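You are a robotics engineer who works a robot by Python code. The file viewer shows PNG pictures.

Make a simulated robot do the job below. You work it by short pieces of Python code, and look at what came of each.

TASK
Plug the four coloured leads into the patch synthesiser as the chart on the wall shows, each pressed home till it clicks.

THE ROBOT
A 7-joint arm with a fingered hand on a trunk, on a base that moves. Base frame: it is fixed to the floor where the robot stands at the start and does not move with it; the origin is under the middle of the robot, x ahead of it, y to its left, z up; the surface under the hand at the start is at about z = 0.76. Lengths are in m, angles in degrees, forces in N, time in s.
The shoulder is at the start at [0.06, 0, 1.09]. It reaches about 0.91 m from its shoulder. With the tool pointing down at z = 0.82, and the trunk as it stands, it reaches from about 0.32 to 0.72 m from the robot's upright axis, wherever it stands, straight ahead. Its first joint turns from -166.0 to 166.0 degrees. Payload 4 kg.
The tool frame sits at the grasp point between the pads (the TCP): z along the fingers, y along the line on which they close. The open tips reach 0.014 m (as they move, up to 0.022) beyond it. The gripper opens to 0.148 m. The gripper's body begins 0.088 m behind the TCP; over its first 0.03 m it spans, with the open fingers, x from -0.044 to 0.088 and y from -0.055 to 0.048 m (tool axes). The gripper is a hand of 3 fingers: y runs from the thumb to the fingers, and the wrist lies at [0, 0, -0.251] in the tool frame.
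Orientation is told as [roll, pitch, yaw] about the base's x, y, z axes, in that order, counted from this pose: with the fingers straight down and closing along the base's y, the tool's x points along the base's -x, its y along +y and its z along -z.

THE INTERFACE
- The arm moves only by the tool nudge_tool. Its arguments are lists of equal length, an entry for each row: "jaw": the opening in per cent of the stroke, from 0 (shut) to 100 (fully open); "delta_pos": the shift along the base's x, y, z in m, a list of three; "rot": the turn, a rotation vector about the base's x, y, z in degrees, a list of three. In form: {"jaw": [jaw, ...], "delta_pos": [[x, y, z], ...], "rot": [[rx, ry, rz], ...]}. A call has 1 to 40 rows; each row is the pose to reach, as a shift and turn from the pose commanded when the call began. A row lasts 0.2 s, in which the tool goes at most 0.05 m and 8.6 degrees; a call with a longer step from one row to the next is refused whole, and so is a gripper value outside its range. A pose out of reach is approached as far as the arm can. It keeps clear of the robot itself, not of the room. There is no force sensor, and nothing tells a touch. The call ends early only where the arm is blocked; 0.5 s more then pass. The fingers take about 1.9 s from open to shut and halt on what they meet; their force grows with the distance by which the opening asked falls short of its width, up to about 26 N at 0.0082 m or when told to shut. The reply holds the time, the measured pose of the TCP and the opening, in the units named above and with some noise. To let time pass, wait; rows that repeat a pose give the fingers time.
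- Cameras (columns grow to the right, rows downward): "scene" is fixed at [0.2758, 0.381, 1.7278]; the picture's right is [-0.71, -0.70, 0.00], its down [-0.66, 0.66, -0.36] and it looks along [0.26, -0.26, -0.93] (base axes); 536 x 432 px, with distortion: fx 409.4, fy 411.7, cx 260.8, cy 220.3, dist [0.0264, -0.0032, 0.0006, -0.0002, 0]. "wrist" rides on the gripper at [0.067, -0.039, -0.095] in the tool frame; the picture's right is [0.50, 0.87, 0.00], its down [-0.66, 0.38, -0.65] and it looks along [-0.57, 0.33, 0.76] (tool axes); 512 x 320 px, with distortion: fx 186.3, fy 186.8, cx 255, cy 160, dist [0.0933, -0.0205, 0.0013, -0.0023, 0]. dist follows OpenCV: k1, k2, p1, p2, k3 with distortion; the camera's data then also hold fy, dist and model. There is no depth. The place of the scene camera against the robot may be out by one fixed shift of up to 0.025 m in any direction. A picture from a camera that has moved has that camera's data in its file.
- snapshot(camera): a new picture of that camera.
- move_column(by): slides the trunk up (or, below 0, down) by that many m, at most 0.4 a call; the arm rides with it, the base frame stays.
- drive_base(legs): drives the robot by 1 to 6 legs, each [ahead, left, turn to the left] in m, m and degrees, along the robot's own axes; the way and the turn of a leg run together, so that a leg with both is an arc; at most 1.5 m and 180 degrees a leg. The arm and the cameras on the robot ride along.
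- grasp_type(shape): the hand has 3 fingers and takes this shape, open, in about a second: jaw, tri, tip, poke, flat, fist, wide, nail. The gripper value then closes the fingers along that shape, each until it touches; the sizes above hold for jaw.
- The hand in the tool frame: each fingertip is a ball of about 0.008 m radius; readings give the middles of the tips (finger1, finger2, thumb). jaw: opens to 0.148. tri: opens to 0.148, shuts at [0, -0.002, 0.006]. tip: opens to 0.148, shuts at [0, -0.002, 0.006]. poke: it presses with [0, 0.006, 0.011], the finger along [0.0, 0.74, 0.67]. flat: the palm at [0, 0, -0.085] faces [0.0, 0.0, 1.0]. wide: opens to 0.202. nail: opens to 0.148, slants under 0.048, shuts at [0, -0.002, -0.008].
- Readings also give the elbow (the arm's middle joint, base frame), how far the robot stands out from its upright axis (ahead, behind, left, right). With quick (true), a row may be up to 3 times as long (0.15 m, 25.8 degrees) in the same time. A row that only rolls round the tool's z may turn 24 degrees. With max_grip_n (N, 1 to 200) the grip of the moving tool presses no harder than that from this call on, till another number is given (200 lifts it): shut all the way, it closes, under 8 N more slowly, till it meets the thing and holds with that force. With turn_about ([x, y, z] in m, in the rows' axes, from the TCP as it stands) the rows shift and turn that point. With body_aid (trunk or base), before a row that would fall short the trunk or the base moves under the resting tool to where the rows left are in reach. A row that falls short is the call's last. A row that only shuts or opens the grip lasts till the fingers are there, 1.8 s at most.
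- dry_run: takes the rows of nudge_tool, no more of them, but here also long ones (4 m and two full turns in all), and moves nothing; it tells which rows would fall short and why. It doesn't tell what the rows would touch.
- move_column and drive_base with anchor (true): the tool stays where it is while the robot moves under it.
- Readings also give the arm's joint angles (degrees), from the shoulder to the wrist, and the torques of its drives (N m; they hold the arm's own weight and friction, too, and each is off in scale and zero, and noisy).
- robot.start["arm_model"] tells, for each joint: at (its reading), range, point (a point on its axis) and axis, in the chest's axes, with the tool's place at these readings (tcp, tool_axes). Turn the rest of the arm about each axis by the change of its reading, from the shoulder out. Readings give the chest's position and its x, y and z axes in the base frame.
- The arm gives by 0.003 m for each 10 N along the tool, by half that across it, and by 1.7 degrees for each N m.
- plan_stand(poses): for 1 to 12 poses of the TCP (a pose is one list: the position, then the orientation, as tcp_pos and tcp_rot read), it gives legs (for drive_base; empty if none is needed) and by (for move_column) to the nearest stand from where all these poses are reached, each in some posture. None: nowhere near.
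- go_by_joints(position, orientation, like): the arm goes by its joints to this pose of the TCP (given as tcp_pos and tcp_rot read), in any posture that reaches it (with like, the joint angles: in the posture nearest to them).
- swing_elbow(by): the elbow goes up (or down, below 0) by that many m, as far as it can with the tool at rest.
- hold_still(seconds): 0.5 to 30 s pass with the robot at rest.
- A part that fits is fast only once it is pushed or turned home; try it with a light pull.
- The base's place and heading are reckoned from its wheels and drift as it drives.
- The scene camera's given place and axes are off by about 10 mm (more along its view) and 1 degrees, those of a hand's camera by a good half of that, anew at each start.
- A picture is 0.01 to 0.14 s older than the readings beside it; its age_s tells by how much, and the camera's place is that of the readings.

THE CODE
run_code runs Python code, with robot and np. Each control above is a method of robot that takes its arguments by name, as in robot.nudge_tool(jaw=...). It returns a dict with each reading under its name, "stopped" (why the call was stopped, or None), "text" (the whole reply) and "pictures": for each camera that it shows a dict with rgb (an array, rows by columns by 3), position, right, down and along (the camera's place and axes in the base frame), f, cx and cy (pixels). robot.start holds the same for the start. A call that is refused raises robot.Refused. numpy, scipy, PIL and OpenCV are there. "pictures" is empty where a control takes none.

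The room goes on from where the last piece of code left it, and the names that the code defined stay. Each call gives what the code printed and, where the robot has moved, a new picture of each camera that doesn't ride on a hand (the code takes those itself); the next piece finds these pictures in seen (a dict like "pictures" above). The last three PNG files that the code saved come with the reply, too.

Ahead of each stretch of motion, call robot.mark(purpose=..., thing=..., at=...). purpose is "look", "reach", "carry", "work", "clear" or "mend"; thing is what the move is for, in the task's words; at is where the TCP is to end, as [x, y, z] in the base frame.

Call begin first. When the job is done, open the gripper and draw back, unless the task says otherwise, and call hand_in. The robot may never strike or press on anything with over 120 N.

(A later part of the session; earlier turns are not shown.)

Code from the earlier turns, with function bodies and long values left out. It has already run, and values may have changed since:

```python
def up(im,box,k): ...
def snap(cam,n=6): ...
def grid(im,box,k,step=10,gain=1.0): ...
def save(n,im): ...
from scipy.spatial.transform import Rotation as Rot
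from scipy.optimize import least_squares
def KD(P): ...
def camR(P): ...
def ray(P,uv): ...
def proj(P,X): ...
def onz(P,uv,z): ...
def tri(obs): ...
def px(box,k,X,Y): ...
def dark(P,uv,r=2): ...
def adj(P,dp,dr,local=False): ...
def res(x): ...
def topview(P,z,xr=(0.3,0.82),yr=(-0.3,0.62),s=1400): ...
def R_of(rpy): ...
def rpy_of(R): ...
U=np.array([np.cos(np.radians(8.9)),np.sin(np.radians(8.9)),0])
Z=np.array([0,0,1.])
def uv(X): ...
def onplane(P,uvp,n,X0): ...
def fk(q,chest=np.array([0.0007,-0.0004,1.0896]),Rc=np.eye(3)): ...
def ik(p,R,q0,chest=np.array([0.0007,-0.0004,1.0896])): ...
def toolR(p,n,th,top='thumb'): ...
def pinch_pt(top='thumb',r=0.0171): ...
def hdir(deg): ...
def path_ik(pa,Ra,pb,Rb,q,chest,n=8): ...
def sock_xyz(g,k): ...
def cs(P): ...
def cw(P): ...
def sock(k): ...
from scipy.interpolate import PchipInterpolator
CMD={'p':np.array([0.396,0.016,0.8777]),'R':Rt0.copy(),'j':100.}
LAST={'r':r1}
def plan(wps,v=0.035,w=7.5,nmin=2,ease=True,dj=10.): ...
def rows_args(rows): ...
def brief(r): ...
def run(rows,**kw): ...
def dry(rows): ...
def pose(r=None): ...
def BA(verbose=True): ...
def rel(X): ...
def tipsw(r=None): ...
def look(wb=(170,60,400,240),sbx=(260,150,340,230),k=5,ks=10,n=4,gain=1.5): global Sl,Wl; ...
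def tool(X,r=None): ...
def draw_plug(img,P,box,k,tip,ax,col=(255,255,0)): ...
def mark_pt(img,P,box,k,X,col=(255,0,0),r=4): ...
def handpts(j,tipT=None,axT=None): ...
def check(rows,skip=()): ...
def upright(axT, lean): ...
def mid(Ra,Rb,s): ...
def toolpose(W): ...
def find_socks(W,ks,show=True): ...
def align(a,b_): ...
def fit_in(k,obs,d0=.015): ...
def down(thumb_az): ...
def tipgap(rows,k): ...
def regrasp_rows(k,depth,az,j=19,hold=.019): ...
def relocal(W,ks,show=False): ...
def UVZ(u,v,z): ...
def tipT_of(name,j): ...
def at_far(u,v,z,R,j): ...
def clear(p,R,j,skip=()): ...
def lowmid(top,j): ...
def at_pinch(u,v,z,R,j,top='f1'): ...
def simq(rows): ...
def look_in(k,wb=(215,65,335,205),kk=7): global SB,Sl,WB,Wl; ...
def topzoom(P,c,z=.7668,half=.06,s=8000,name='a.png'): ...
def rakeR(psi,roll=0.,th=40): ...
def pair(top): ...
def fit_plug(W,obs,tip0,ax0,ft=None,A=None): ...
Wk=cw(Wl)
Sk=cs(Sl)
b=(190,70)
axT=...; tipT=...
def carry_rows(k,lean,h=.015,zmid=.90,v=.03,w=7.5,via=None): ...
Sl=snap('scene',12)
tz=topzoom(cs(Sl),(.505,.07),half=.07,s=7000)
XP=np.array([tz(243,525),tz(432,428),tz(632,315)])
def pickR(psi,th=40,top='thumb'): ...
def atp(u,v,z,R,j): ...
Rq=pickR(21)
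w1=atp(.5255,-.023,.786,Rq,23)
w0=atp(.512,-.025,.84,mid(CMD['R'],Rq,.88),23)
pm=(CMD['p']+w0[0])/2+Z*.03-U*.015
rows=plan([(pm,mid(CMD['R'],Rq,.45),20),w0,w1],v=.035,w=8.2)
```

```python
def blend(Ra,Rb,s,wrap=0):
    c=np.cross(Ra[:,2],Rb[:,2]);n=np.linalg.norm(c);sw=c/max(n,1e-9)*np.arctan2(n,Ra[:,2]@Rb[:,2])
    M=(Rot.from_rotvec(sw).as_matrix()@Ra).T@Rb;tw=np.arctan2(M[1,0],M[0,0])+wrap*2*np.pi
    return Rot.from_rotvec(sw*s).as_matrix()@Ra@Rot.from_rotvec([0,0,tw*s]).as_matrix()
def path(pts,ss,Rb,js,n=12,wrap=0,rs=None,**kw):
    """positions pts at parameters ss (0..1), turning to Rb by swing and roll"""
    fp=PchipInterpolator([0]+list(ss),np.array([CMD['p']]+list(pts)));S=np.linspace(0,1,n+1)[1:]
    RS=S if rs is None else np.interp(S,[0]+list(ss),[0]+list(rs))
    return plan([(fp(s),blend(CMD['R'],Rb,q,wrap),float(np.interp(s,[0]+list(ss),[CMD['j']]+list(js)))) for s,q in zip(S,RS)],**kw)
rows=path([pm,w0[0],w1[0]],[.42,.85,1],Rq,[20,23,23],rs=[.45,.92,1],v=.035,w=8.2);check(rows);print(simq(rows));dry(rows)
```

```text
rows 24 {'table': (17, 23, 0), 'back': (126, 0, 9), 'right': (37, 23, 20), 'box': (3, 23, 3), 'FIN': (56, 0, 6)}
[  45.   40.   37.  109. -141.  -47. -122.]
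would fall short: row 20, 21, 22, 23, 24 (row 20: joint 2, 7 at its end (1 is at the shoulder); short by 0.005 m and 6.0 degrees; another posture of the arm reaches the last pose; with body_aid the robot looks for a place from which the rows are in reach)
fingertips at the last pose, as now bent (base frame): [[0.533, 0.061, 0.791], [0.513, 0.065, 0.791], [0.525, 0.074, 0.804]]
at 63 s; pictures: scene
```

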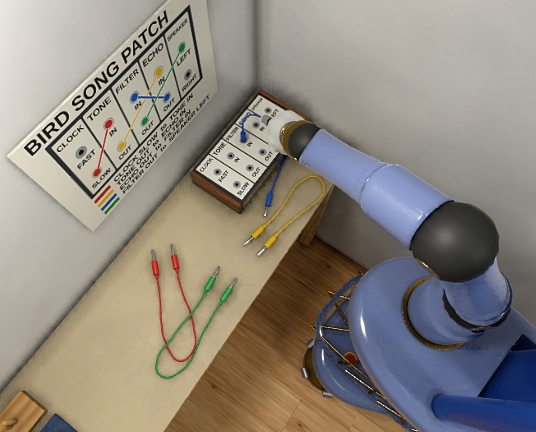

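```python
c=np.cross(CMD['R'][:,2],Rq[:,2]);sw=c/np.linalg.norm(c)*np.arccos(CMD['R'][:,2]@Rq[:,2]);M=(Rot.from_rotvec(sw).as_matrix()@CMD['R']).T@Rq;tw=np.degrees(np.arctan2(M[1,0],M[0,0]));print(np.degrees(np.linalg.norm(sw)),tw)
rows=path([pm,w0[0],w1[0]],[.42,.85,1],Rq,[20,23,23],rs=[.45,.92,1],wrap=-np.sign(tw),v=.035,w=8.2);check(rows);print(simq(rows));dry(rows)
```

```text
71.10419578204052 -162.56553906211477
rows 28 {'table': (17, 27, 0), 'back': (126, 0, 9), 'right': (37, 27, 20), 'box': (3, 27, 3), 'FIN': (57, 0, 6)}
[ 16.  34.  -1. 109.  61.  62.  43.]
would fall short: row 25 (row 25: joint 4 at its end (1 is at the shoulder); short by 0.004 m and 134.0 degrees; another posture of the arm reaches the last pose; with body_aid the robot looks for a place from which the rows are in reach)
fingertips at the last pose, as now bent (base frame): [[0.533, 0.061, 0.791], [0.513, 0.065, 0.791], [0.525, 0.074, 0.804]]
at 63 s; pictures: scene
```

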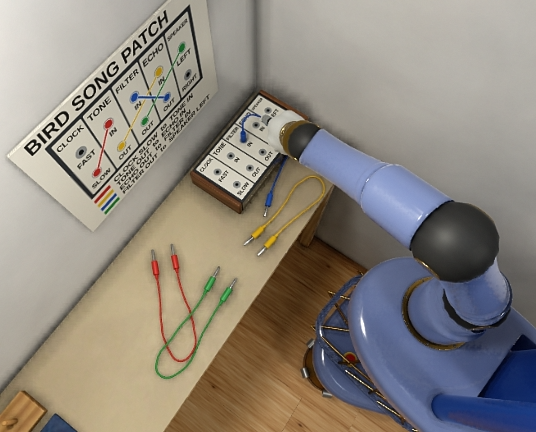

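```python
def rows_args(rows):
    rv=[];prev=np.zeros(3)
    for _,R,_ in rows:
        a=np.degrees(Rot.from_matrix(R@CMD['R'].T).as_rotvec());n=np.linalg.norm(a)
        if n>1:
            a2=a*(n-360)/n
            if np.linalg.norm(a2-prev)<np.linalg.norm(a-prev): a=a2
        rv.append([float(x) for x in a]);prev=a
    return dict(jaw=[round(float(j),2) for _,_,j in rows],delta_pos=[[float(a) for a in p-CMD['p']] for p,_,_ in rows],rot=rv)
t=robot.dry_run(**rows_args(rows))['text'];print(t)
if t.startswith('every'):
    robot.mark(purpose='mend',thing='blue lead, second plug slipped back on the table',at=list(atp(.512,-.019,.769,pickR(2),9)[0]))
    r=run(rows);print(uv(tipsw()))
    look(wb=(200,60,400,240),sbx=(240,140,330,230),k=5,ks=9,gain=1.6)
```

```text
every row is in reach
fingertips at the last pose, as now bent (base frame): [[0.533, 0.061, 0.791], [0.513, 0.065, 0.791], [0.525, 0.074, 0.804]]
t 69.2 stop None tcp [0.5227 0.063  0.7993] err mm [-0.8  0.7  0.2] rot err [ 0.1  0.1 -0.1] w 0.0335
  tips [[0.0211, 0.0119, 0.006], [-0.0211, 0.0128, 0.0059], [0.0, -0.0256, 0.0057]] 
  q [-11.9, 40.1, -36.5, 109.3, 76.0, 78.7, 35.3] tq [-0.52, -14.82, -3.28, -3.68, 0.53, 0.54, -0.11] elbow [0.2975, 0.0276, 1.1783] chest [0.0008, -0.0001, 0.9393]
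[[ 0.5447 -0.029   0.7863]
 [ 0.5051 -0.0145  0.7857]
 [ 0.5337  0.0008  0.8153]]
at 69 s; pictures: scene, a.png, b.png
```

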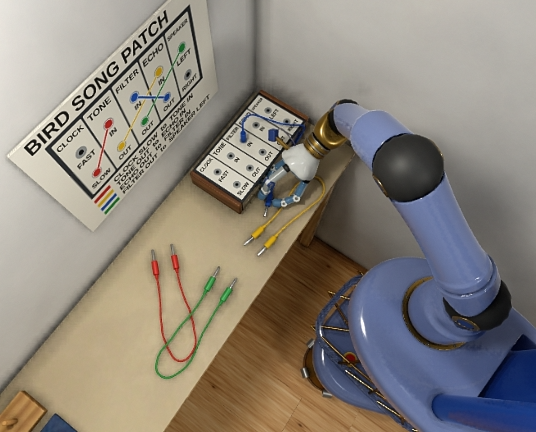

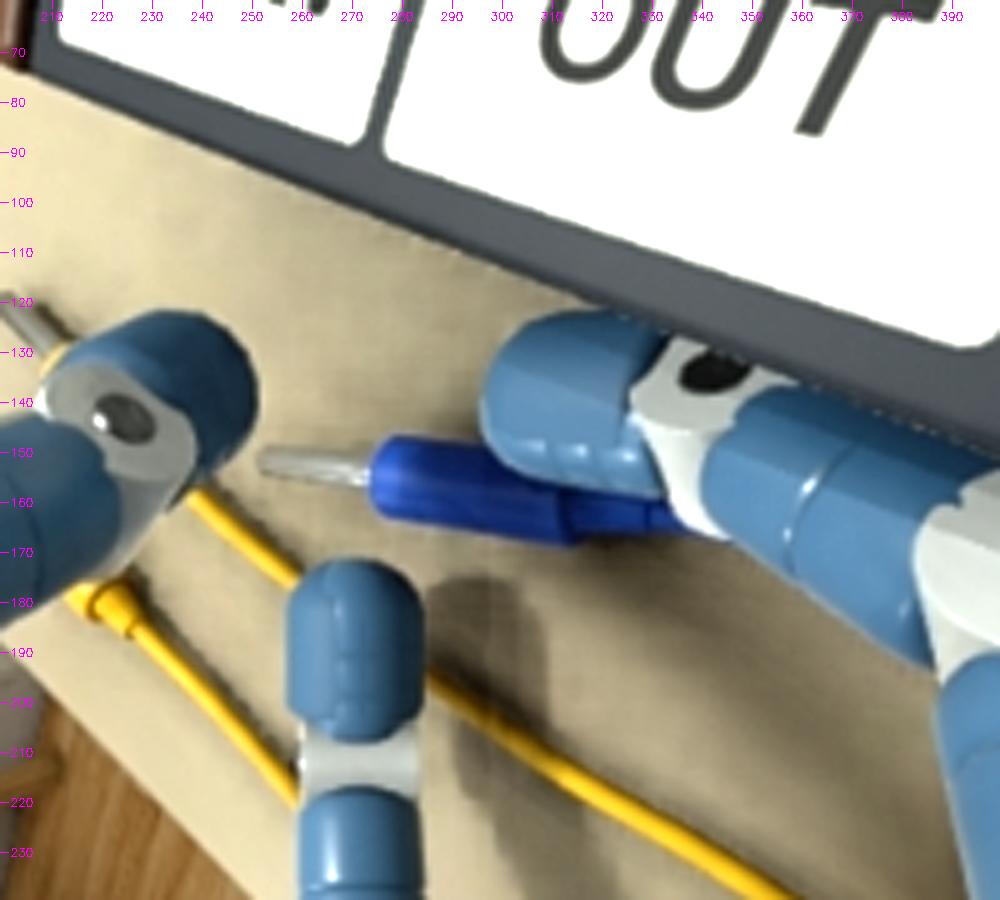

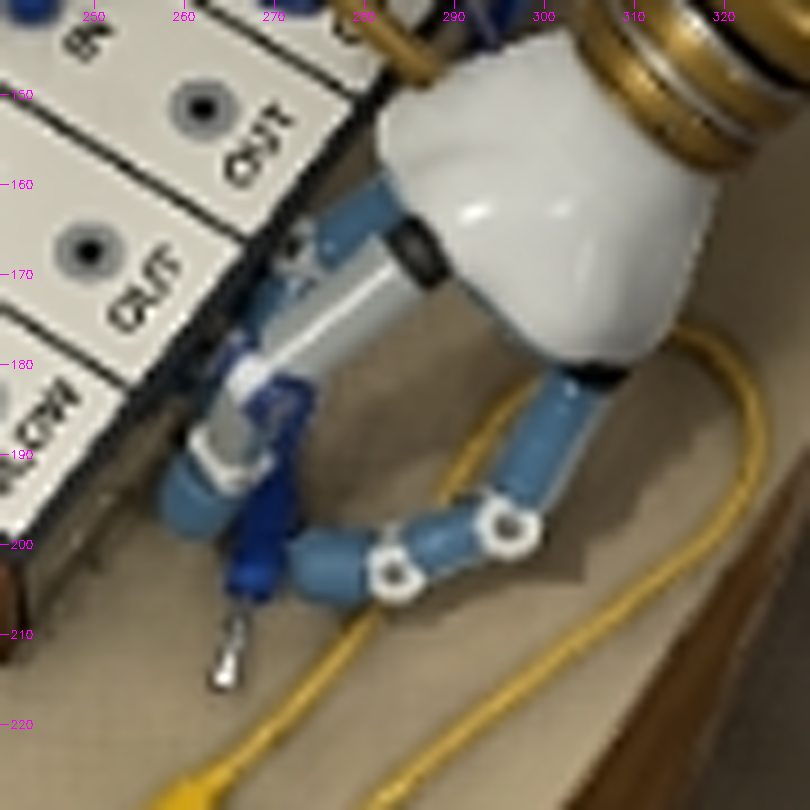

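```python
A=cw(Wl);b=(200,60);p,R=toolpose(Wl)
X=onz(A,[px(b,5,*q) for q in [(258,460),(380,476),(568,508)]],.7668);print('plug',uv(X),'pic-cmd',uv(p-CMD['p']))
rows=[atp(.526,-.020,.778,pickR(21),23),atp(.526,-.019,.7715,pickR(21),23),atp(.524,-.019,.7697,pickR(19),23),atp(.520,-.019,.7697,pickR(13),20),atp(.516,-.019,.7695,pickR(7),17.5),atp(.5135,-.019,.7690,pickR(3),15)]
Rq=pickR(2);pz=atp(.513,-.019,.7684,Rq,9)[0]
rows+=[(pz,Rq,9.),(pz,Rq,6.),(pz,Rq,6.)];check(rows)
robot.mark(purpose='reach',thing='blue lead, second plug',at=list(pz))
r=run(rows,max_grip_n=5);print(uv(tipsw()))
look(wb=(200,80,360,220),sbx=(240,140,330,230),k=7,ks=9,gain=1.6)
```

```text
plug [[ 0.5082  0.0253  0.7668]
 [ 0.518  -0.0007  0.7668]
 [ 0.5286 -0.0317  0.7668]] pic-cmd [-0.0001 -0.0002 -0.0003]
rows 9 {'table': (-1, 6, 0), 'back': (149, 6, 21), 'right': (25, 6, 20), 'box': (0, 5, 3), 'FIN': (59, 6, 21)}
t 76.3 stop None tcp [0.5086 0.0605 0.7782] err mm [-1.1 -0.6  0.6] rot err [ 0.1  0.  -0.1] w 0.0205
  tips [[0.013, 0.0064, 0.0033], [-0.0124, 0.0056, 0.0037], [-0.0006, -0.0142, 0.0045]] 
  q [-9.4, 48.1, -34.5, 97.7, 66.3, 88.2, 28.0] tq [-0.4, -15.67, -2.58, -4.1, 0.62, 0.45, -0.13] elbow [0.3321, 0.0257, 1.1433] chest [0.0008, -0.0002, 0.9397]
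[[ 0.5248 -0.021   0.7712]
 [ 0.4994 -0.0192  0.7715]
 [ 0.5117 -0.0063  0.7862]]
at 81 s; pictures: scene, a.png, b.png
```

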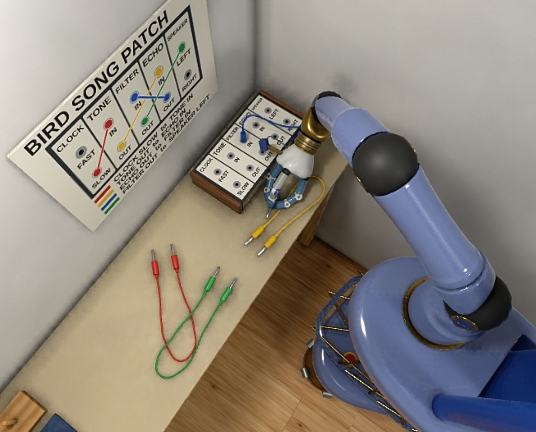

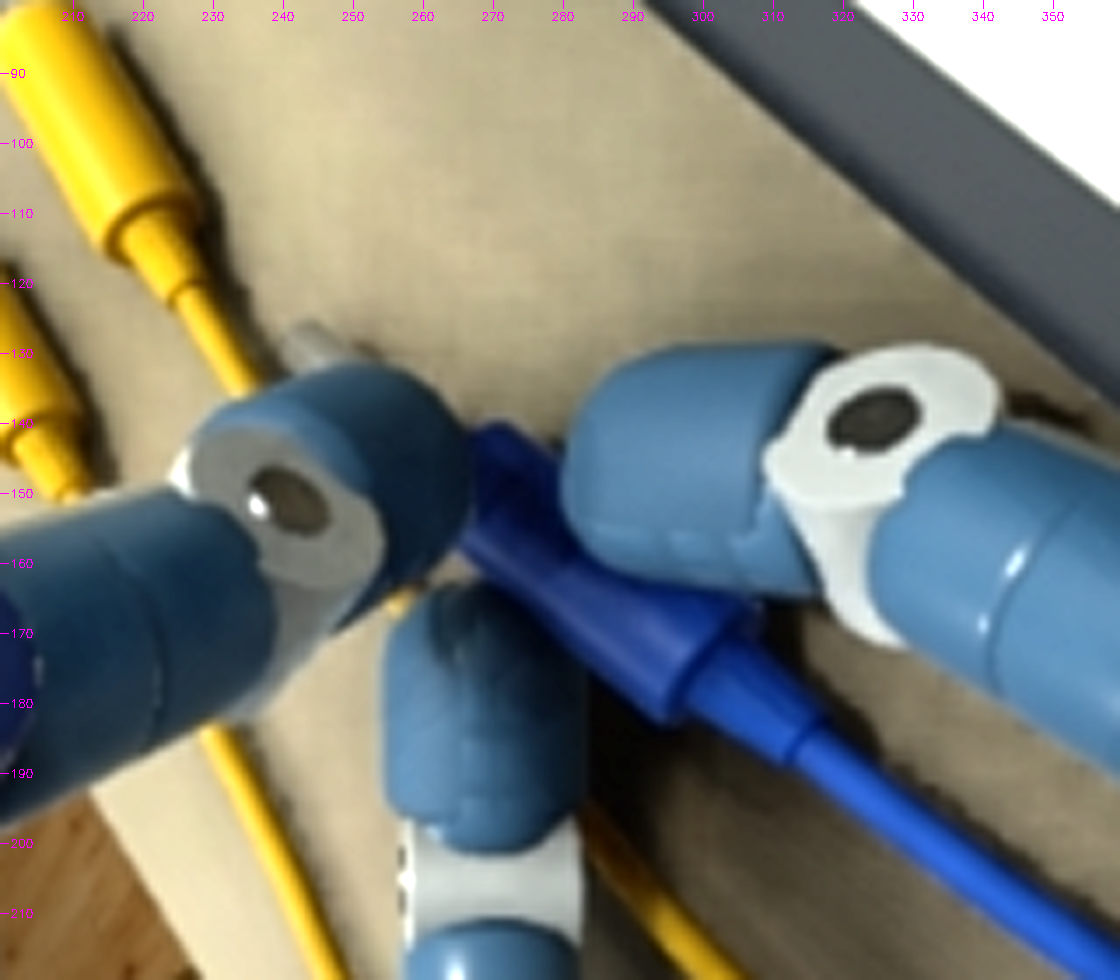

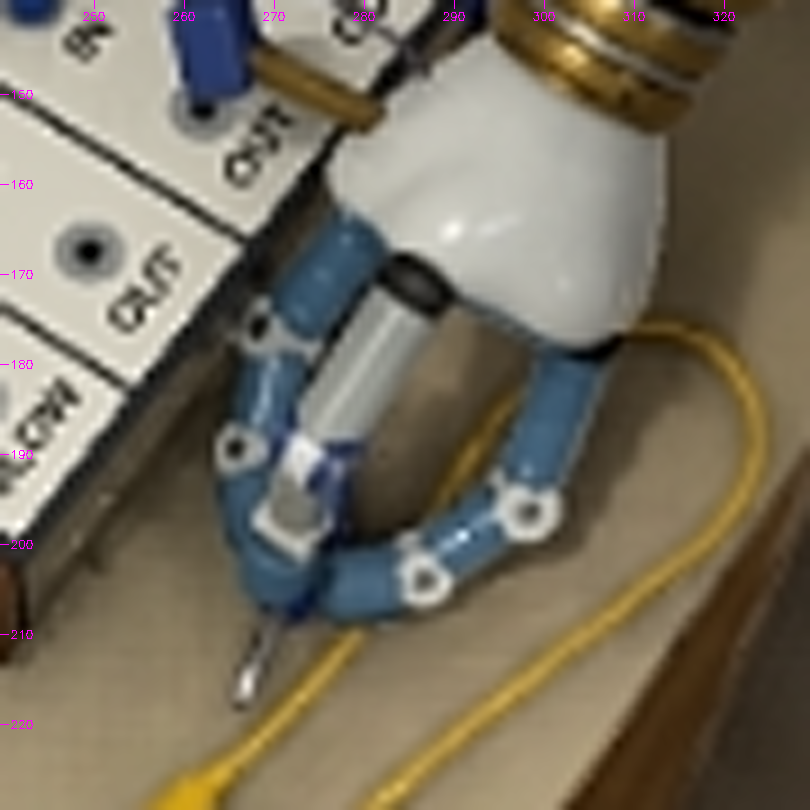

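```python
s=robot.snapshot(camera='wrist');print(s['text'],s['taken'])
A=cw(Wl);b=(200,80);p,R=toolpose(Wl)
X=onz(A,[px(b,7,*q) for q in [(308,348),(712,664)]],.7668);print(uv(X),np.linalg.norm(X[0]-X[1]))
axT=R.T@(X[0]-X[1]);axT/=np.linalg.norm(axT);tipT=R.T@(X[0]-p)+axT*.003
tipT,axT=fit_plug(Wl,[(A,px(b,7,308,348),.003,.5),(A,px(b,7,712,664),.062,.6),(A,px(b,7,805,740),.0715,.7),(cs(Sl),px((240,140),9,245,690),.003,.5)],tipT,axT,pair('thumb'))
print(uv(p+R@tipT),uv(p+R@(tipT-axT*.062)))
im=grid(s['pictures']['wrist']['rgb'],(200,80,360,220),7,gain=1.6);draw_plug(im,A,b,7,p+R@tipT,R@axT);save('a.png',im)
```

```text
taken 
[[ 0.5036  0.0222  0.7668]
 [ 0.5154 -0.0348  0.7668]] 0.05823710149243181
tip [-0.0112 -0.0193  0.0406] ax [-0.2506 -0.5998  0.7599] res [-0.1 -0.1  0.5  0.9 -0.6 -0.7  0.1  0.3 -0.3] sd [0.5 0.5 0.6]
  finger s [np.float64(49.8), np.float64(42.7)] dist [np.float64(12.4), np.float64(12.7)]
[0.5032 0.0249 0.7671] [ 0.5164 -0.0356  0.7688]
at 83 s; pictures: a.png
```

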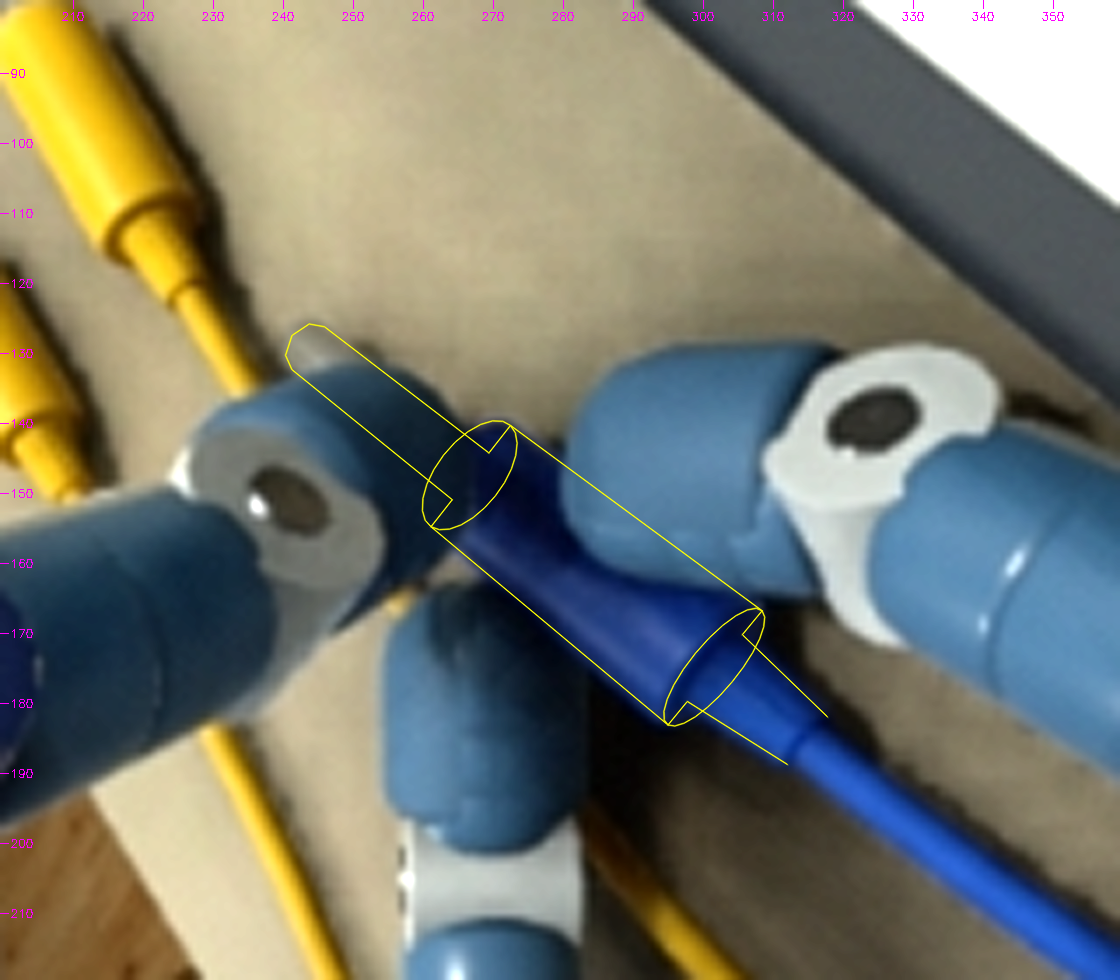

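```python
robot.mark(purpose='carry',thing='blue lead, second plug to ECHO OUT',at=list(sock('EOUT')+Z*.04))
c=CMD['p'].copy()
r=run([(c+Z*dz-U*dz*.1,Rq,6.) for dz in (.003,.009,.018,.03,.04)]);print(uv(tipsw()))
def look_h(wb=(200,80,360,220),k=7):
    global Wl,Sl
    Wl=snap('wrist',2);Sl=snap('scene',3);p,R=toolpose(Wl)
    im=grid(Wl['rgb'],wb,k,gain=1.5);raw=im.copy();draw_plug(im,cw(Wl),wb[:2],k,p+R@tipT,R@axT);save('a.png',np.hstack([raw,im]) if (wb[2]-wb[0])*k<1000 else im)
look_h()
```

```text
t 84.9 stop None tcp [0.5049 0.0608 0.8174] err mm [-0.9  0.3 -0.2] rot err [ 0.1  0.1 -0. ] w 0.01
  tips [[0.0092, 0.0052, 0.0035], [-0.0086, 0.0053, 0.0038], [0.0, -0.0109, 0.0044]] 
  q [-10.2, 43.1, -35.7, 98.2, 63.7, 90.1, 31.4] tq [0.52, -15.46, -2.96, -4.21, 0.38, 0.77, -0.07] elbow [0.3105, 0.023, 1.1705] chest [0.001, -0.0001, 0.9397]
[[ 0.5174 -0.019   0.8111]
 [ 0.4996 -0.0182  0.8109]
 [ 0.5086 -0.0077  0.8229]]
at 85 s; pictures: scene, a.png
```

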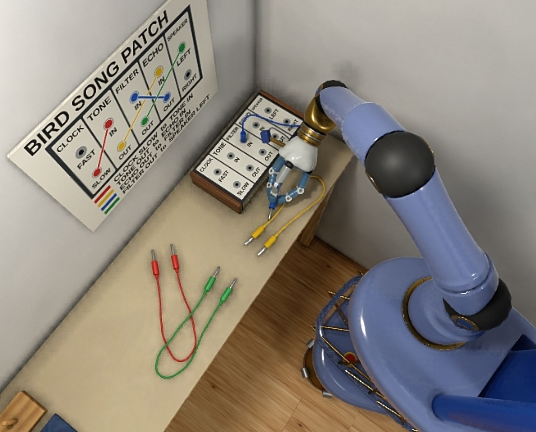

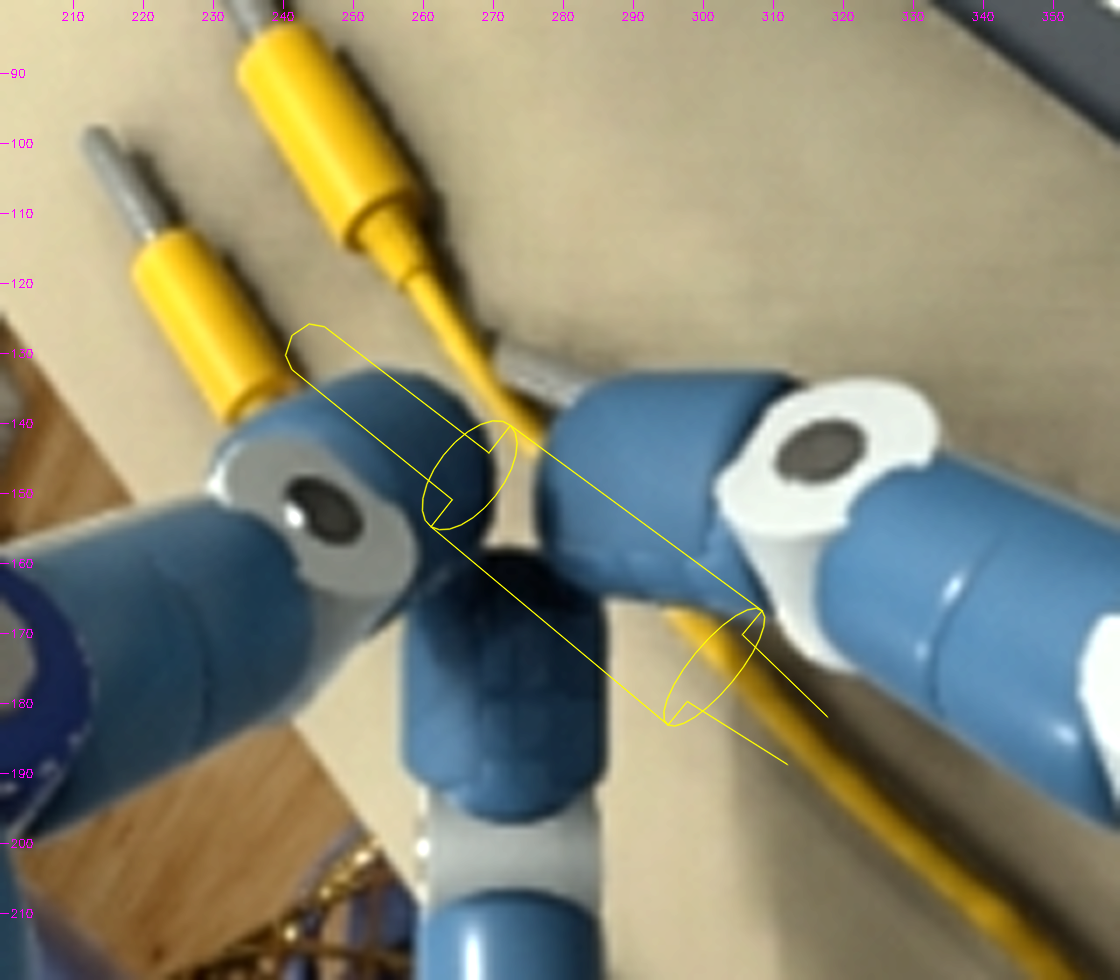

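```python
def fing(r=None):
    r=r or LAST['r'];ft=np.array(r['fingertips']);print('t',r['time_s'],'w',r['width'],'r',(np.hypot(ft[:,0],ft[:,1])*1000).round(1),'z',(ft[:,2]*1000).round(1),'y',(ft[:2,1]*1000).round(1))
fing()
r=robot.hold_still(seconds=1.0);fing(r);LAST['r']=r
Sl=snap('scene',8)
tz=topzoom(cs(Sl),(.505,.07),half=.07,s=7000)
```

```text
t 84.9 w 0.01 r [10.6 10.1 10.9] z [3.5 3.8 4.4] y [5.2 5.3]
t 85.9 w 0.008 r [12.4 12.3 11.9] z [6.1 6.5 6.1] y [6.  6.5]
at 86 s; pictures: scene, a.png
```

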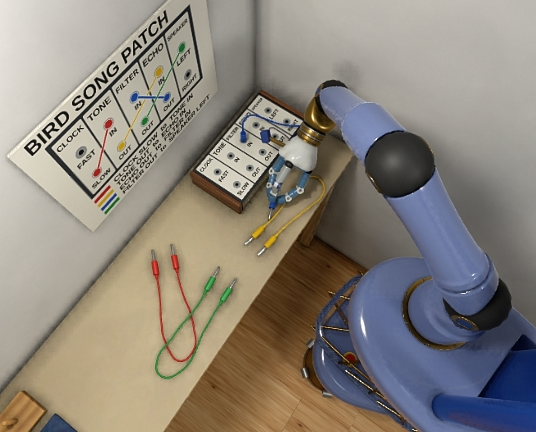

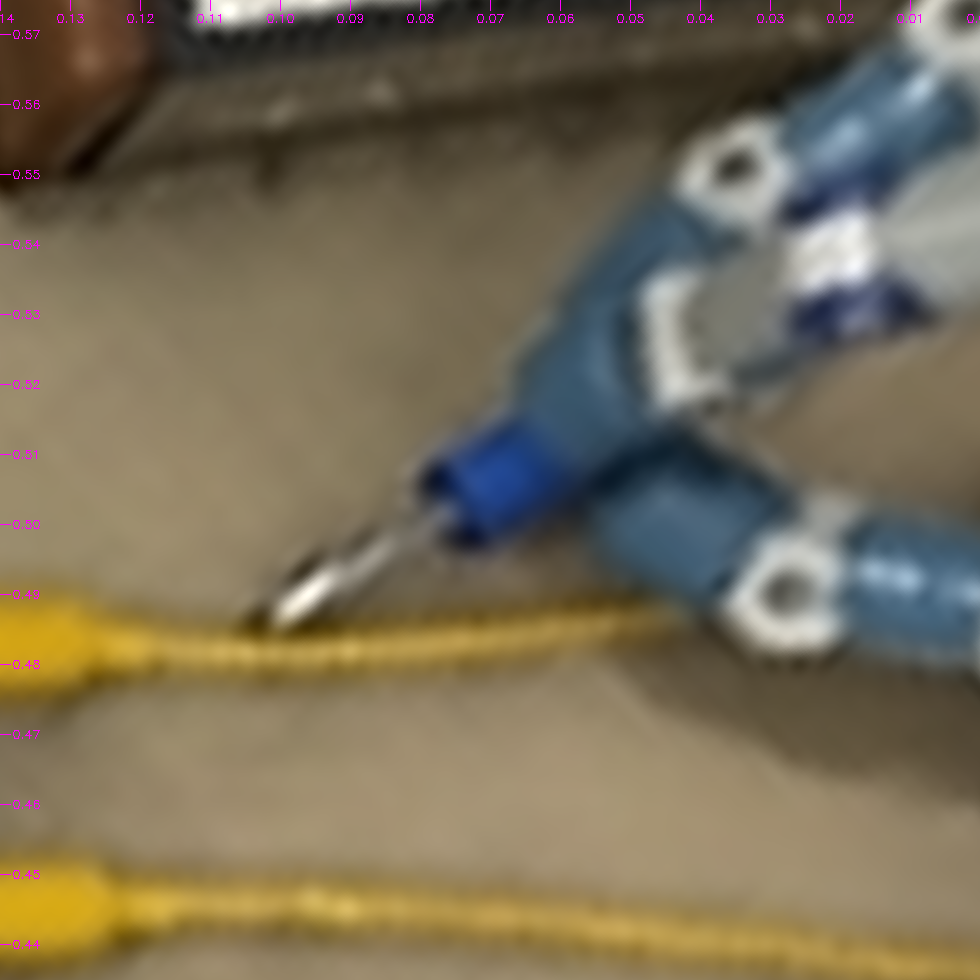

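```python
XP=np.array([tz(268,622),tz(445,505)]);d=XP[0]-XP[1];d/=np.linalg.norm(d);print(uv(XP),uv(XP[1]-d*.017))
th=36
rows=[atp(.513,-.019,.802,pickR(4,39),21),atp(.5145,-.019,.789,pickR(6,37),21),atp(.5145,-.019,.777,pickR(7,th),21),atp(.514,-.0185,.7705,pickR(7,th),21),atp(.512,-.018,.7695,pickR(4,th),17)]
Rq=pickR(1,th);w=atp(.5105,-.0175,.7688,Rq,12)
rows+=[w,w];check(rows)
robot.mark(purpose='mend',thing='blue lead, second plug slipped back on the table',at=list(w[0]))
r=run(rows,max_grip_n=10);fing();print(uv(tipsw()))
look(wb=(200,80,360,220),sbx=(240,140,330,230),k=7,ks=9,n=2,gain=1.6)
```

```text
[[ 0.496   0.0253  0.7668]
 [ 0.5086 -0.0023  0.7668]] [ 0.5157 -0.0178  0.7668]
rows 7 {'table': (0, 5, 0), 'back': (150, 5, 21), 'right': (16, 5, 20), 'box': (0, 1, 3), 'FIN': (59, 5, 21)}
t 87.8 stop None tcp [0.5066 0.0622 0.7775] err mm [-0.4  0.  -1.4] rot err [ 0.  -0.1 -0.2] w 0.0224
  tips [[0.0128, 0.0055, 0.0037], [-0.0133, 0.0047, 0.0032], [0.0008, -0.014, 0.003]] 
  q [-7.1, 49.6, -32.8, 96.6, 66.9, 91.2, 26.6] tq [-0.2, -16.05, -2.81, -3.81, 0.49, 0.71, -0.12] elbow [0.3362, 0.0159, 1.1359] chest [0.001, -0.0002, 0.9392]
t 87.8 w 0.0224 r [13.9 14.1 14. ] z [3.7 3.2 3. ] y [5.5 4.7]
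[[ 0.5229 -0.0174  0.7709]
 [ 0.4968 -0.0168  0.7718]
 [ 0.5111 -0.0063  0.7871]]
at 88 s; pictures: scene, a.png, b.png
```

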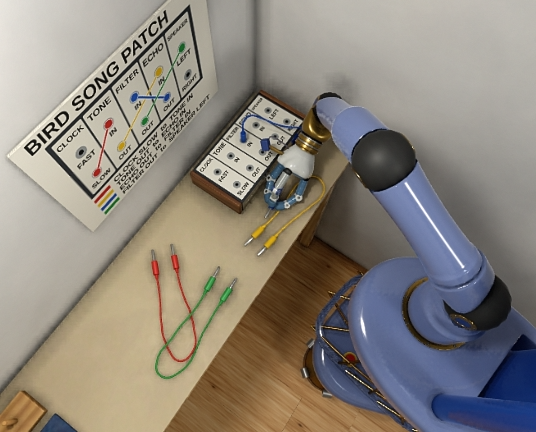

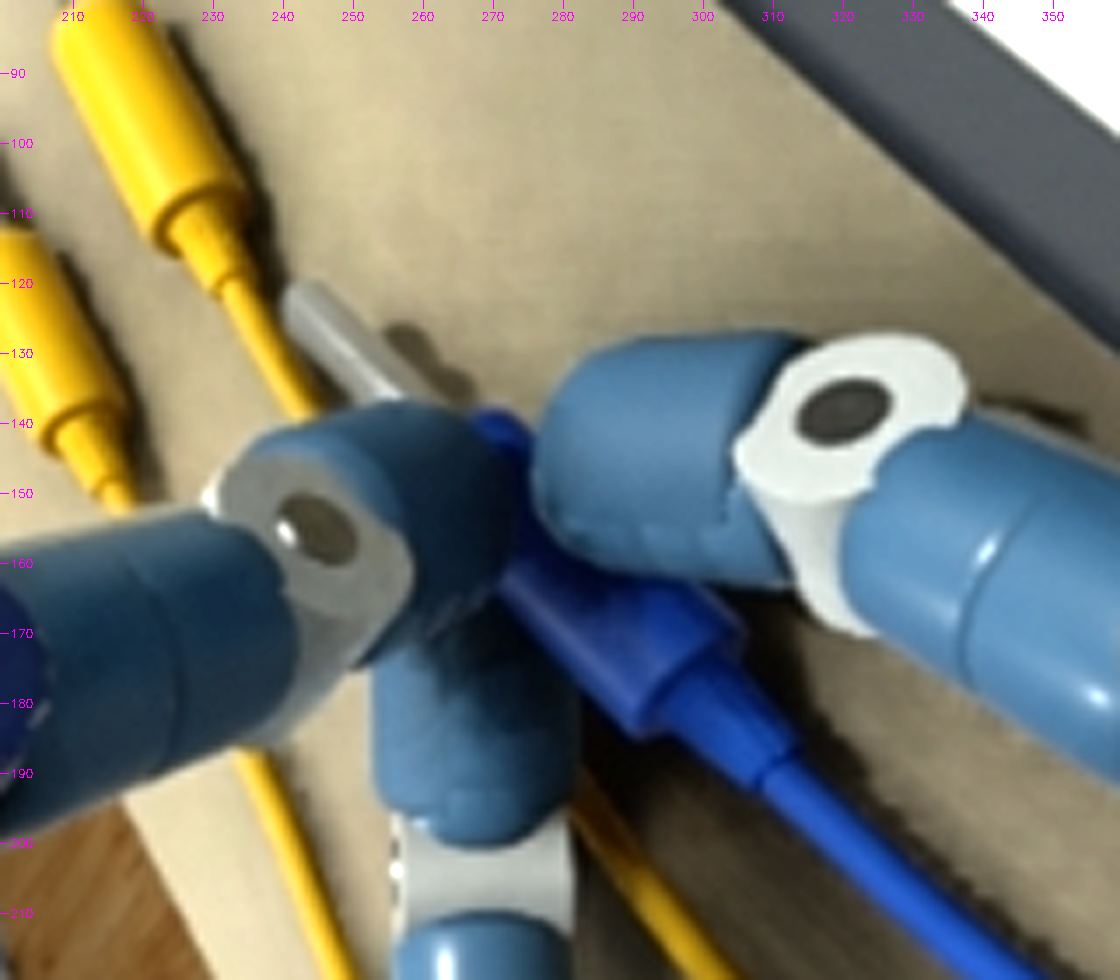

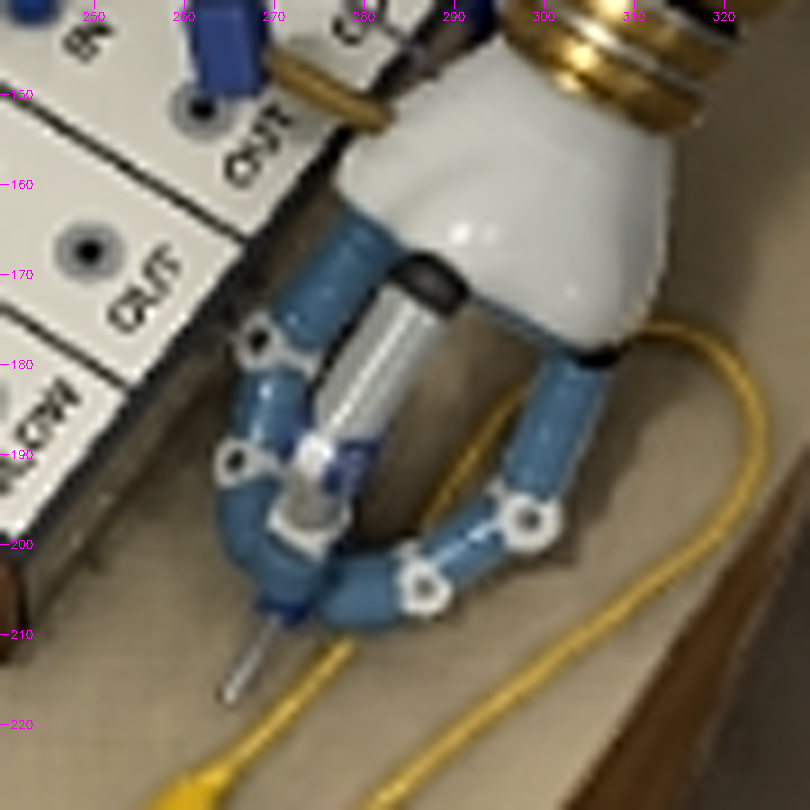

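```python
r=robot.hold_still(seconds=0.5);LAST['r']=r;fing();print(uv(tipsw()))
look(wb=(200,80,360,220),sbx=(240,140,330,230),k=7,ks=9,n=2,gain=1.6)
```

```text
t 88.6 w 0.0193 r [12.7 13.4 11. ] z [3.9 4.3 1.7] y [3.8 3.8]
[[ 0.5224 -0.0161  0.7721]
 [ 0.4975 -0.0152  0.7718]
 [ 0.5099 -0.0089  0.7853]]
at 89 s; pictures: scene, a.png, b.png
```

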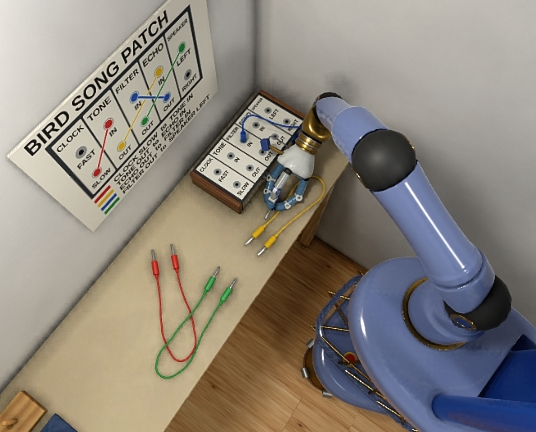

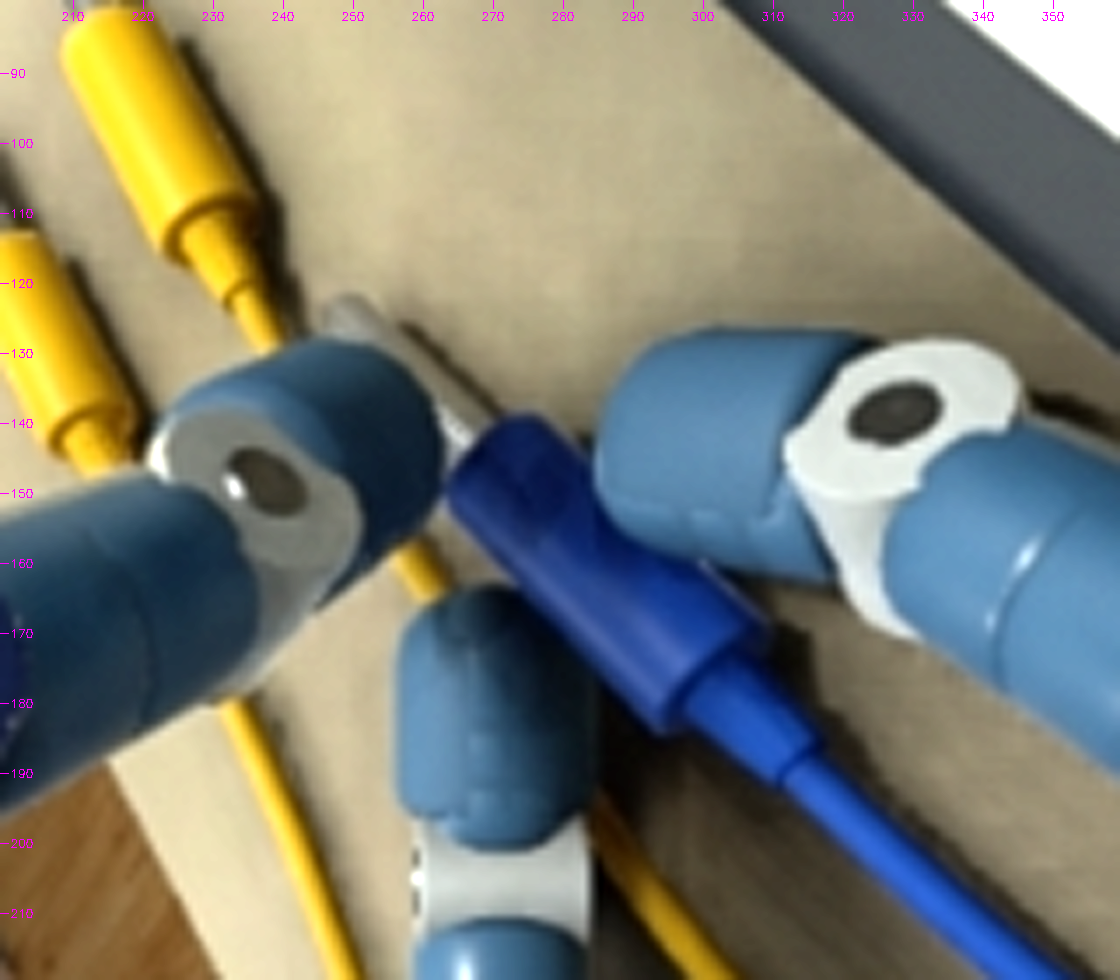

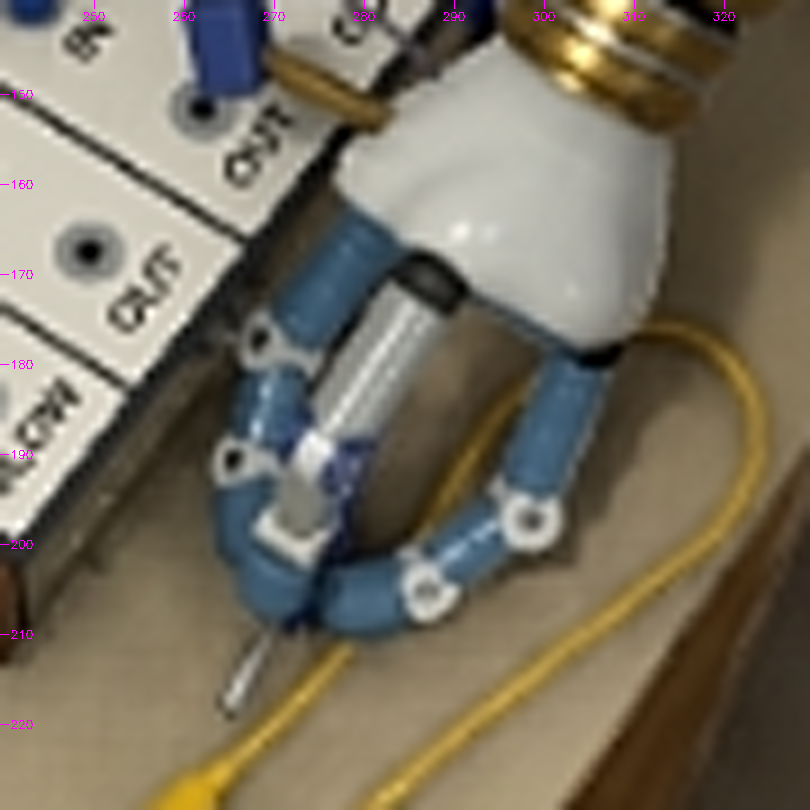

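```python
robot.mark(purpose='reach',thing='blue lead, second plug',at=list(CMD['p']))
r=run([(CMD['p'],Rq,4.5)],max_grip_n=10);fing();print(uv(tipsw()))
look(wb=(200,80,360,220),sbx=(240,140,330,230),k=7,ks=9,n=2,gain=1.6)
```

```text
t 90.0 stop None tcp [0.5062 0.0621 0.7773] err mm [-0.8 -0.1 -1.6] rot err [ 0.  -0.1 -0.3] w 0.0105
  tips [[0.0121, 0.0055, 0.0057], [-0.0112, 0.0034, 0.0045], [0.0, -0.0073, 0.0028]] 
  q [-7.1, 49.6, -32.8, 96.8, 66.9, 91.2, 26.5] tq [0.01, -16.55, -3.14, -3.76, 0.42, 0.79, -0.1] elbow [0.3362, 0.0159, 1.1359] chest [0.001, -0.0002, 0.9392]
t 90.0 w 0.0105 r [13.3 11.7  7.3] z [5.7 4.5 2.8] y [5.5 3.4]
[[ 0.5219 -0.0159  0.7695]
 [ 0.4986 -0.0151  0.7719]
 [ 0.5099 -0.0104  0.7816]]
at 90 s; pictures: scene, a.png, b.png
```

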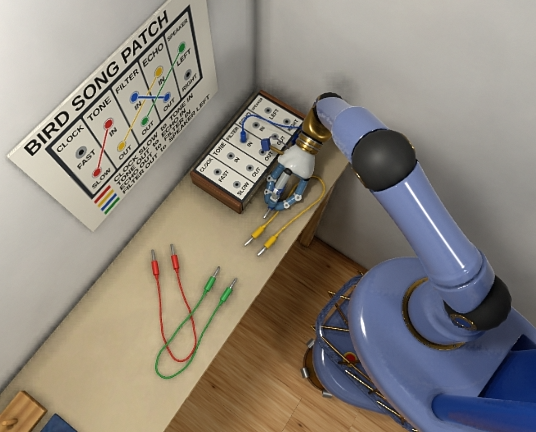

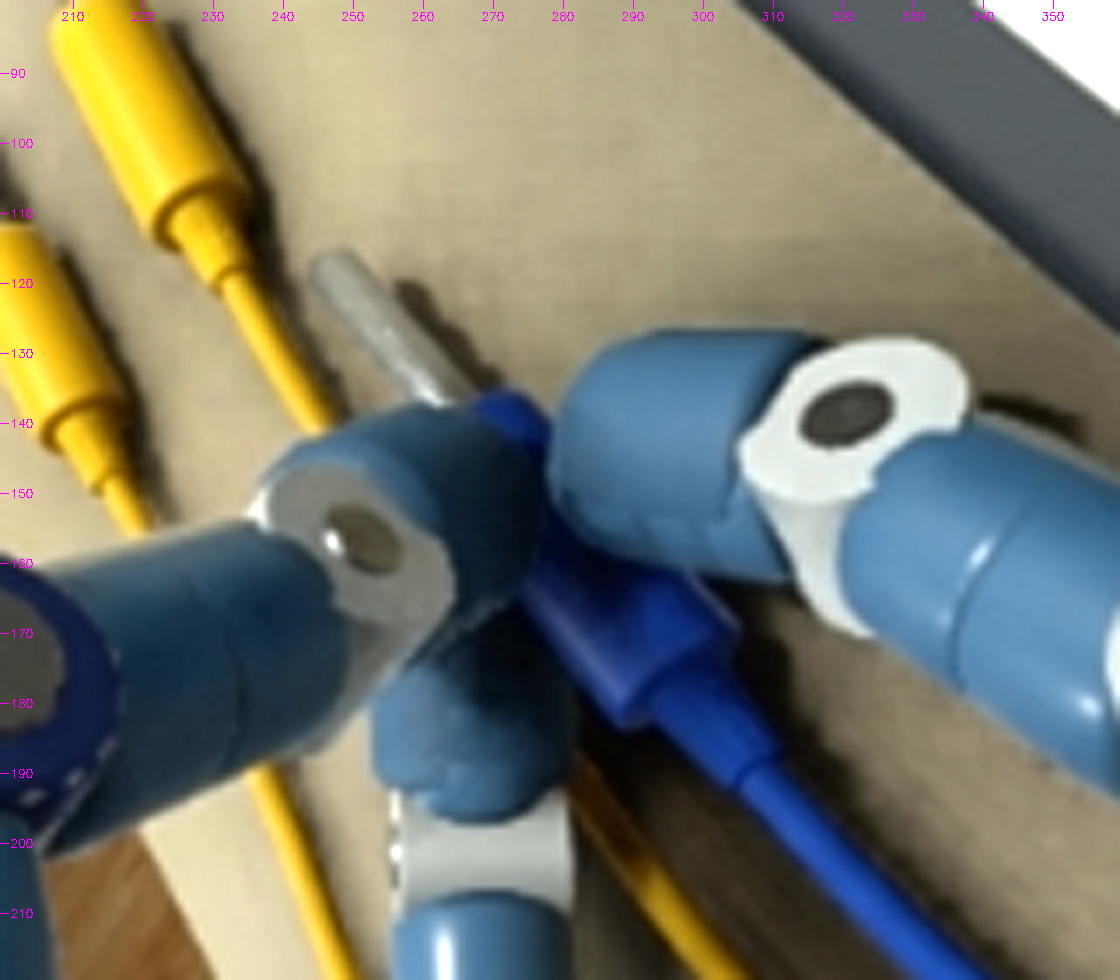

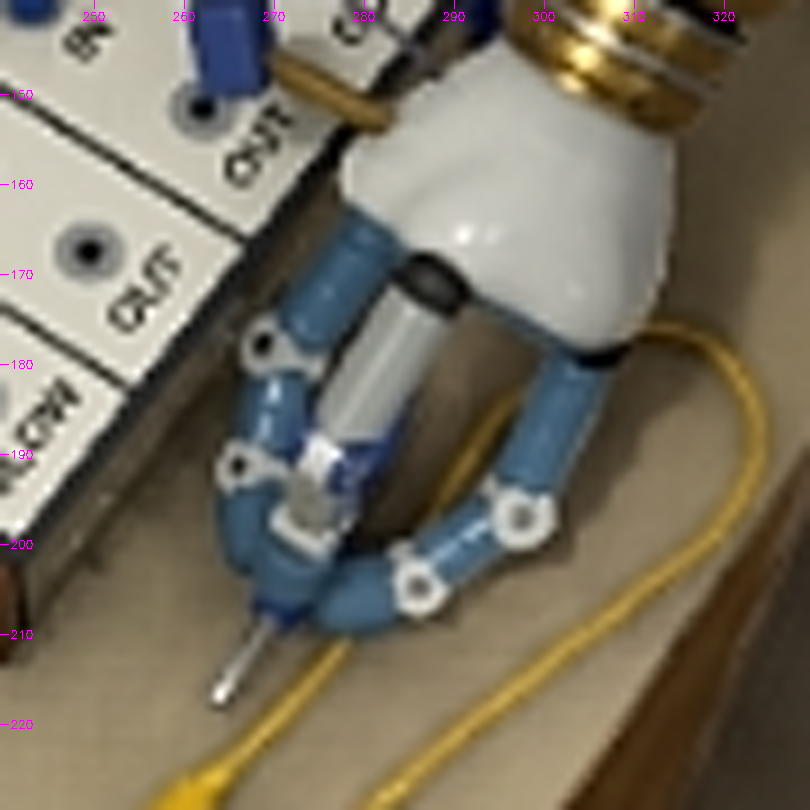

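```python
A=cw(Wl);b=(200,80)
tipT,axT=fit_plug(Wl,[(A,px(b,7,336,277),.003,.5),(A,px(b,7,682,677),.062,.6),(A,px(b,7,757,768),.0715,.7),(cs(Sl),px((240,140),9,221,692),.003,.5)],np.array([0,-.02,.042]),np.array([0,-.588,.809]),pair('thumb'))
def ftinfo():
    ft=np.array(LAST['r']['fingertips']);n=np.cross(axT,[1,0,0]);n/=np.linalg.norm(n)
    print('  tips along',((tipT-ft)@axT*1000).round(1),'across',((ft-tipT)@n*1000).round(1),'dist',(np.linalg.norm(np.cross(ft-tipT,axT),axis=1)*1000).round(1))
ftinfo()
robot.mark(purpose='carry',thing='blue lead, second plug to ECHO OUT',at=list(sock('EOUT')+Z*.04))
c=CMD['p'].copy()
r=run([(c+Z*dz-U*dz*.1,Rq,4.5) for dz in (.003,.009,.018,.03,.04)]);fing()
look_h()
```

```text
tip [-0.0026 -0.0202  0.0434] ax [-0.0642 -0.5978  0.799 ] res [-0.1 -0.1  0.3  0.9 -0.3 -0.8  0.1  0.3 -0.3] sd [0.5 0.5 0.6]
  finger s [np.float64(46.4), np.float64(44.6)] dist [np.float64(12.0), np.float64(12.3)]
  tips along [46.4 44.6 40.3] across [ -2.   -4.4 -14. ] dist [12.  12.3 14. ]
t 91.5 stop None tcp [0.5021 0.0629 0.8196] err mm [-0.9  1.3  0.7] rot err [ 0.  -0.2 -0.3] w 0.0074
  tips [[0.0082, 0.0033, 0.0048], [-0.0071, 0.0039, 0.0046], [0.0008, -0.0095, 0.0054]] 
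  q [-7.8, 44.3, -33.9, 97.8, 64.5, 92.9, 29.8] tq [0.48, -15.45, -2.73, -4.62, 0.46, 0.84, -0.07] elbow [0.3156, 0.0171, 1.1552] chest [0.001, -0.0002, 0.9392]
t 91.5 w 0.0074 r [8.8 8.1 9.5] z [4.8 4.6 5.4] y [3.3 3.9]
at 91 s; pictures: scene, a.png
```

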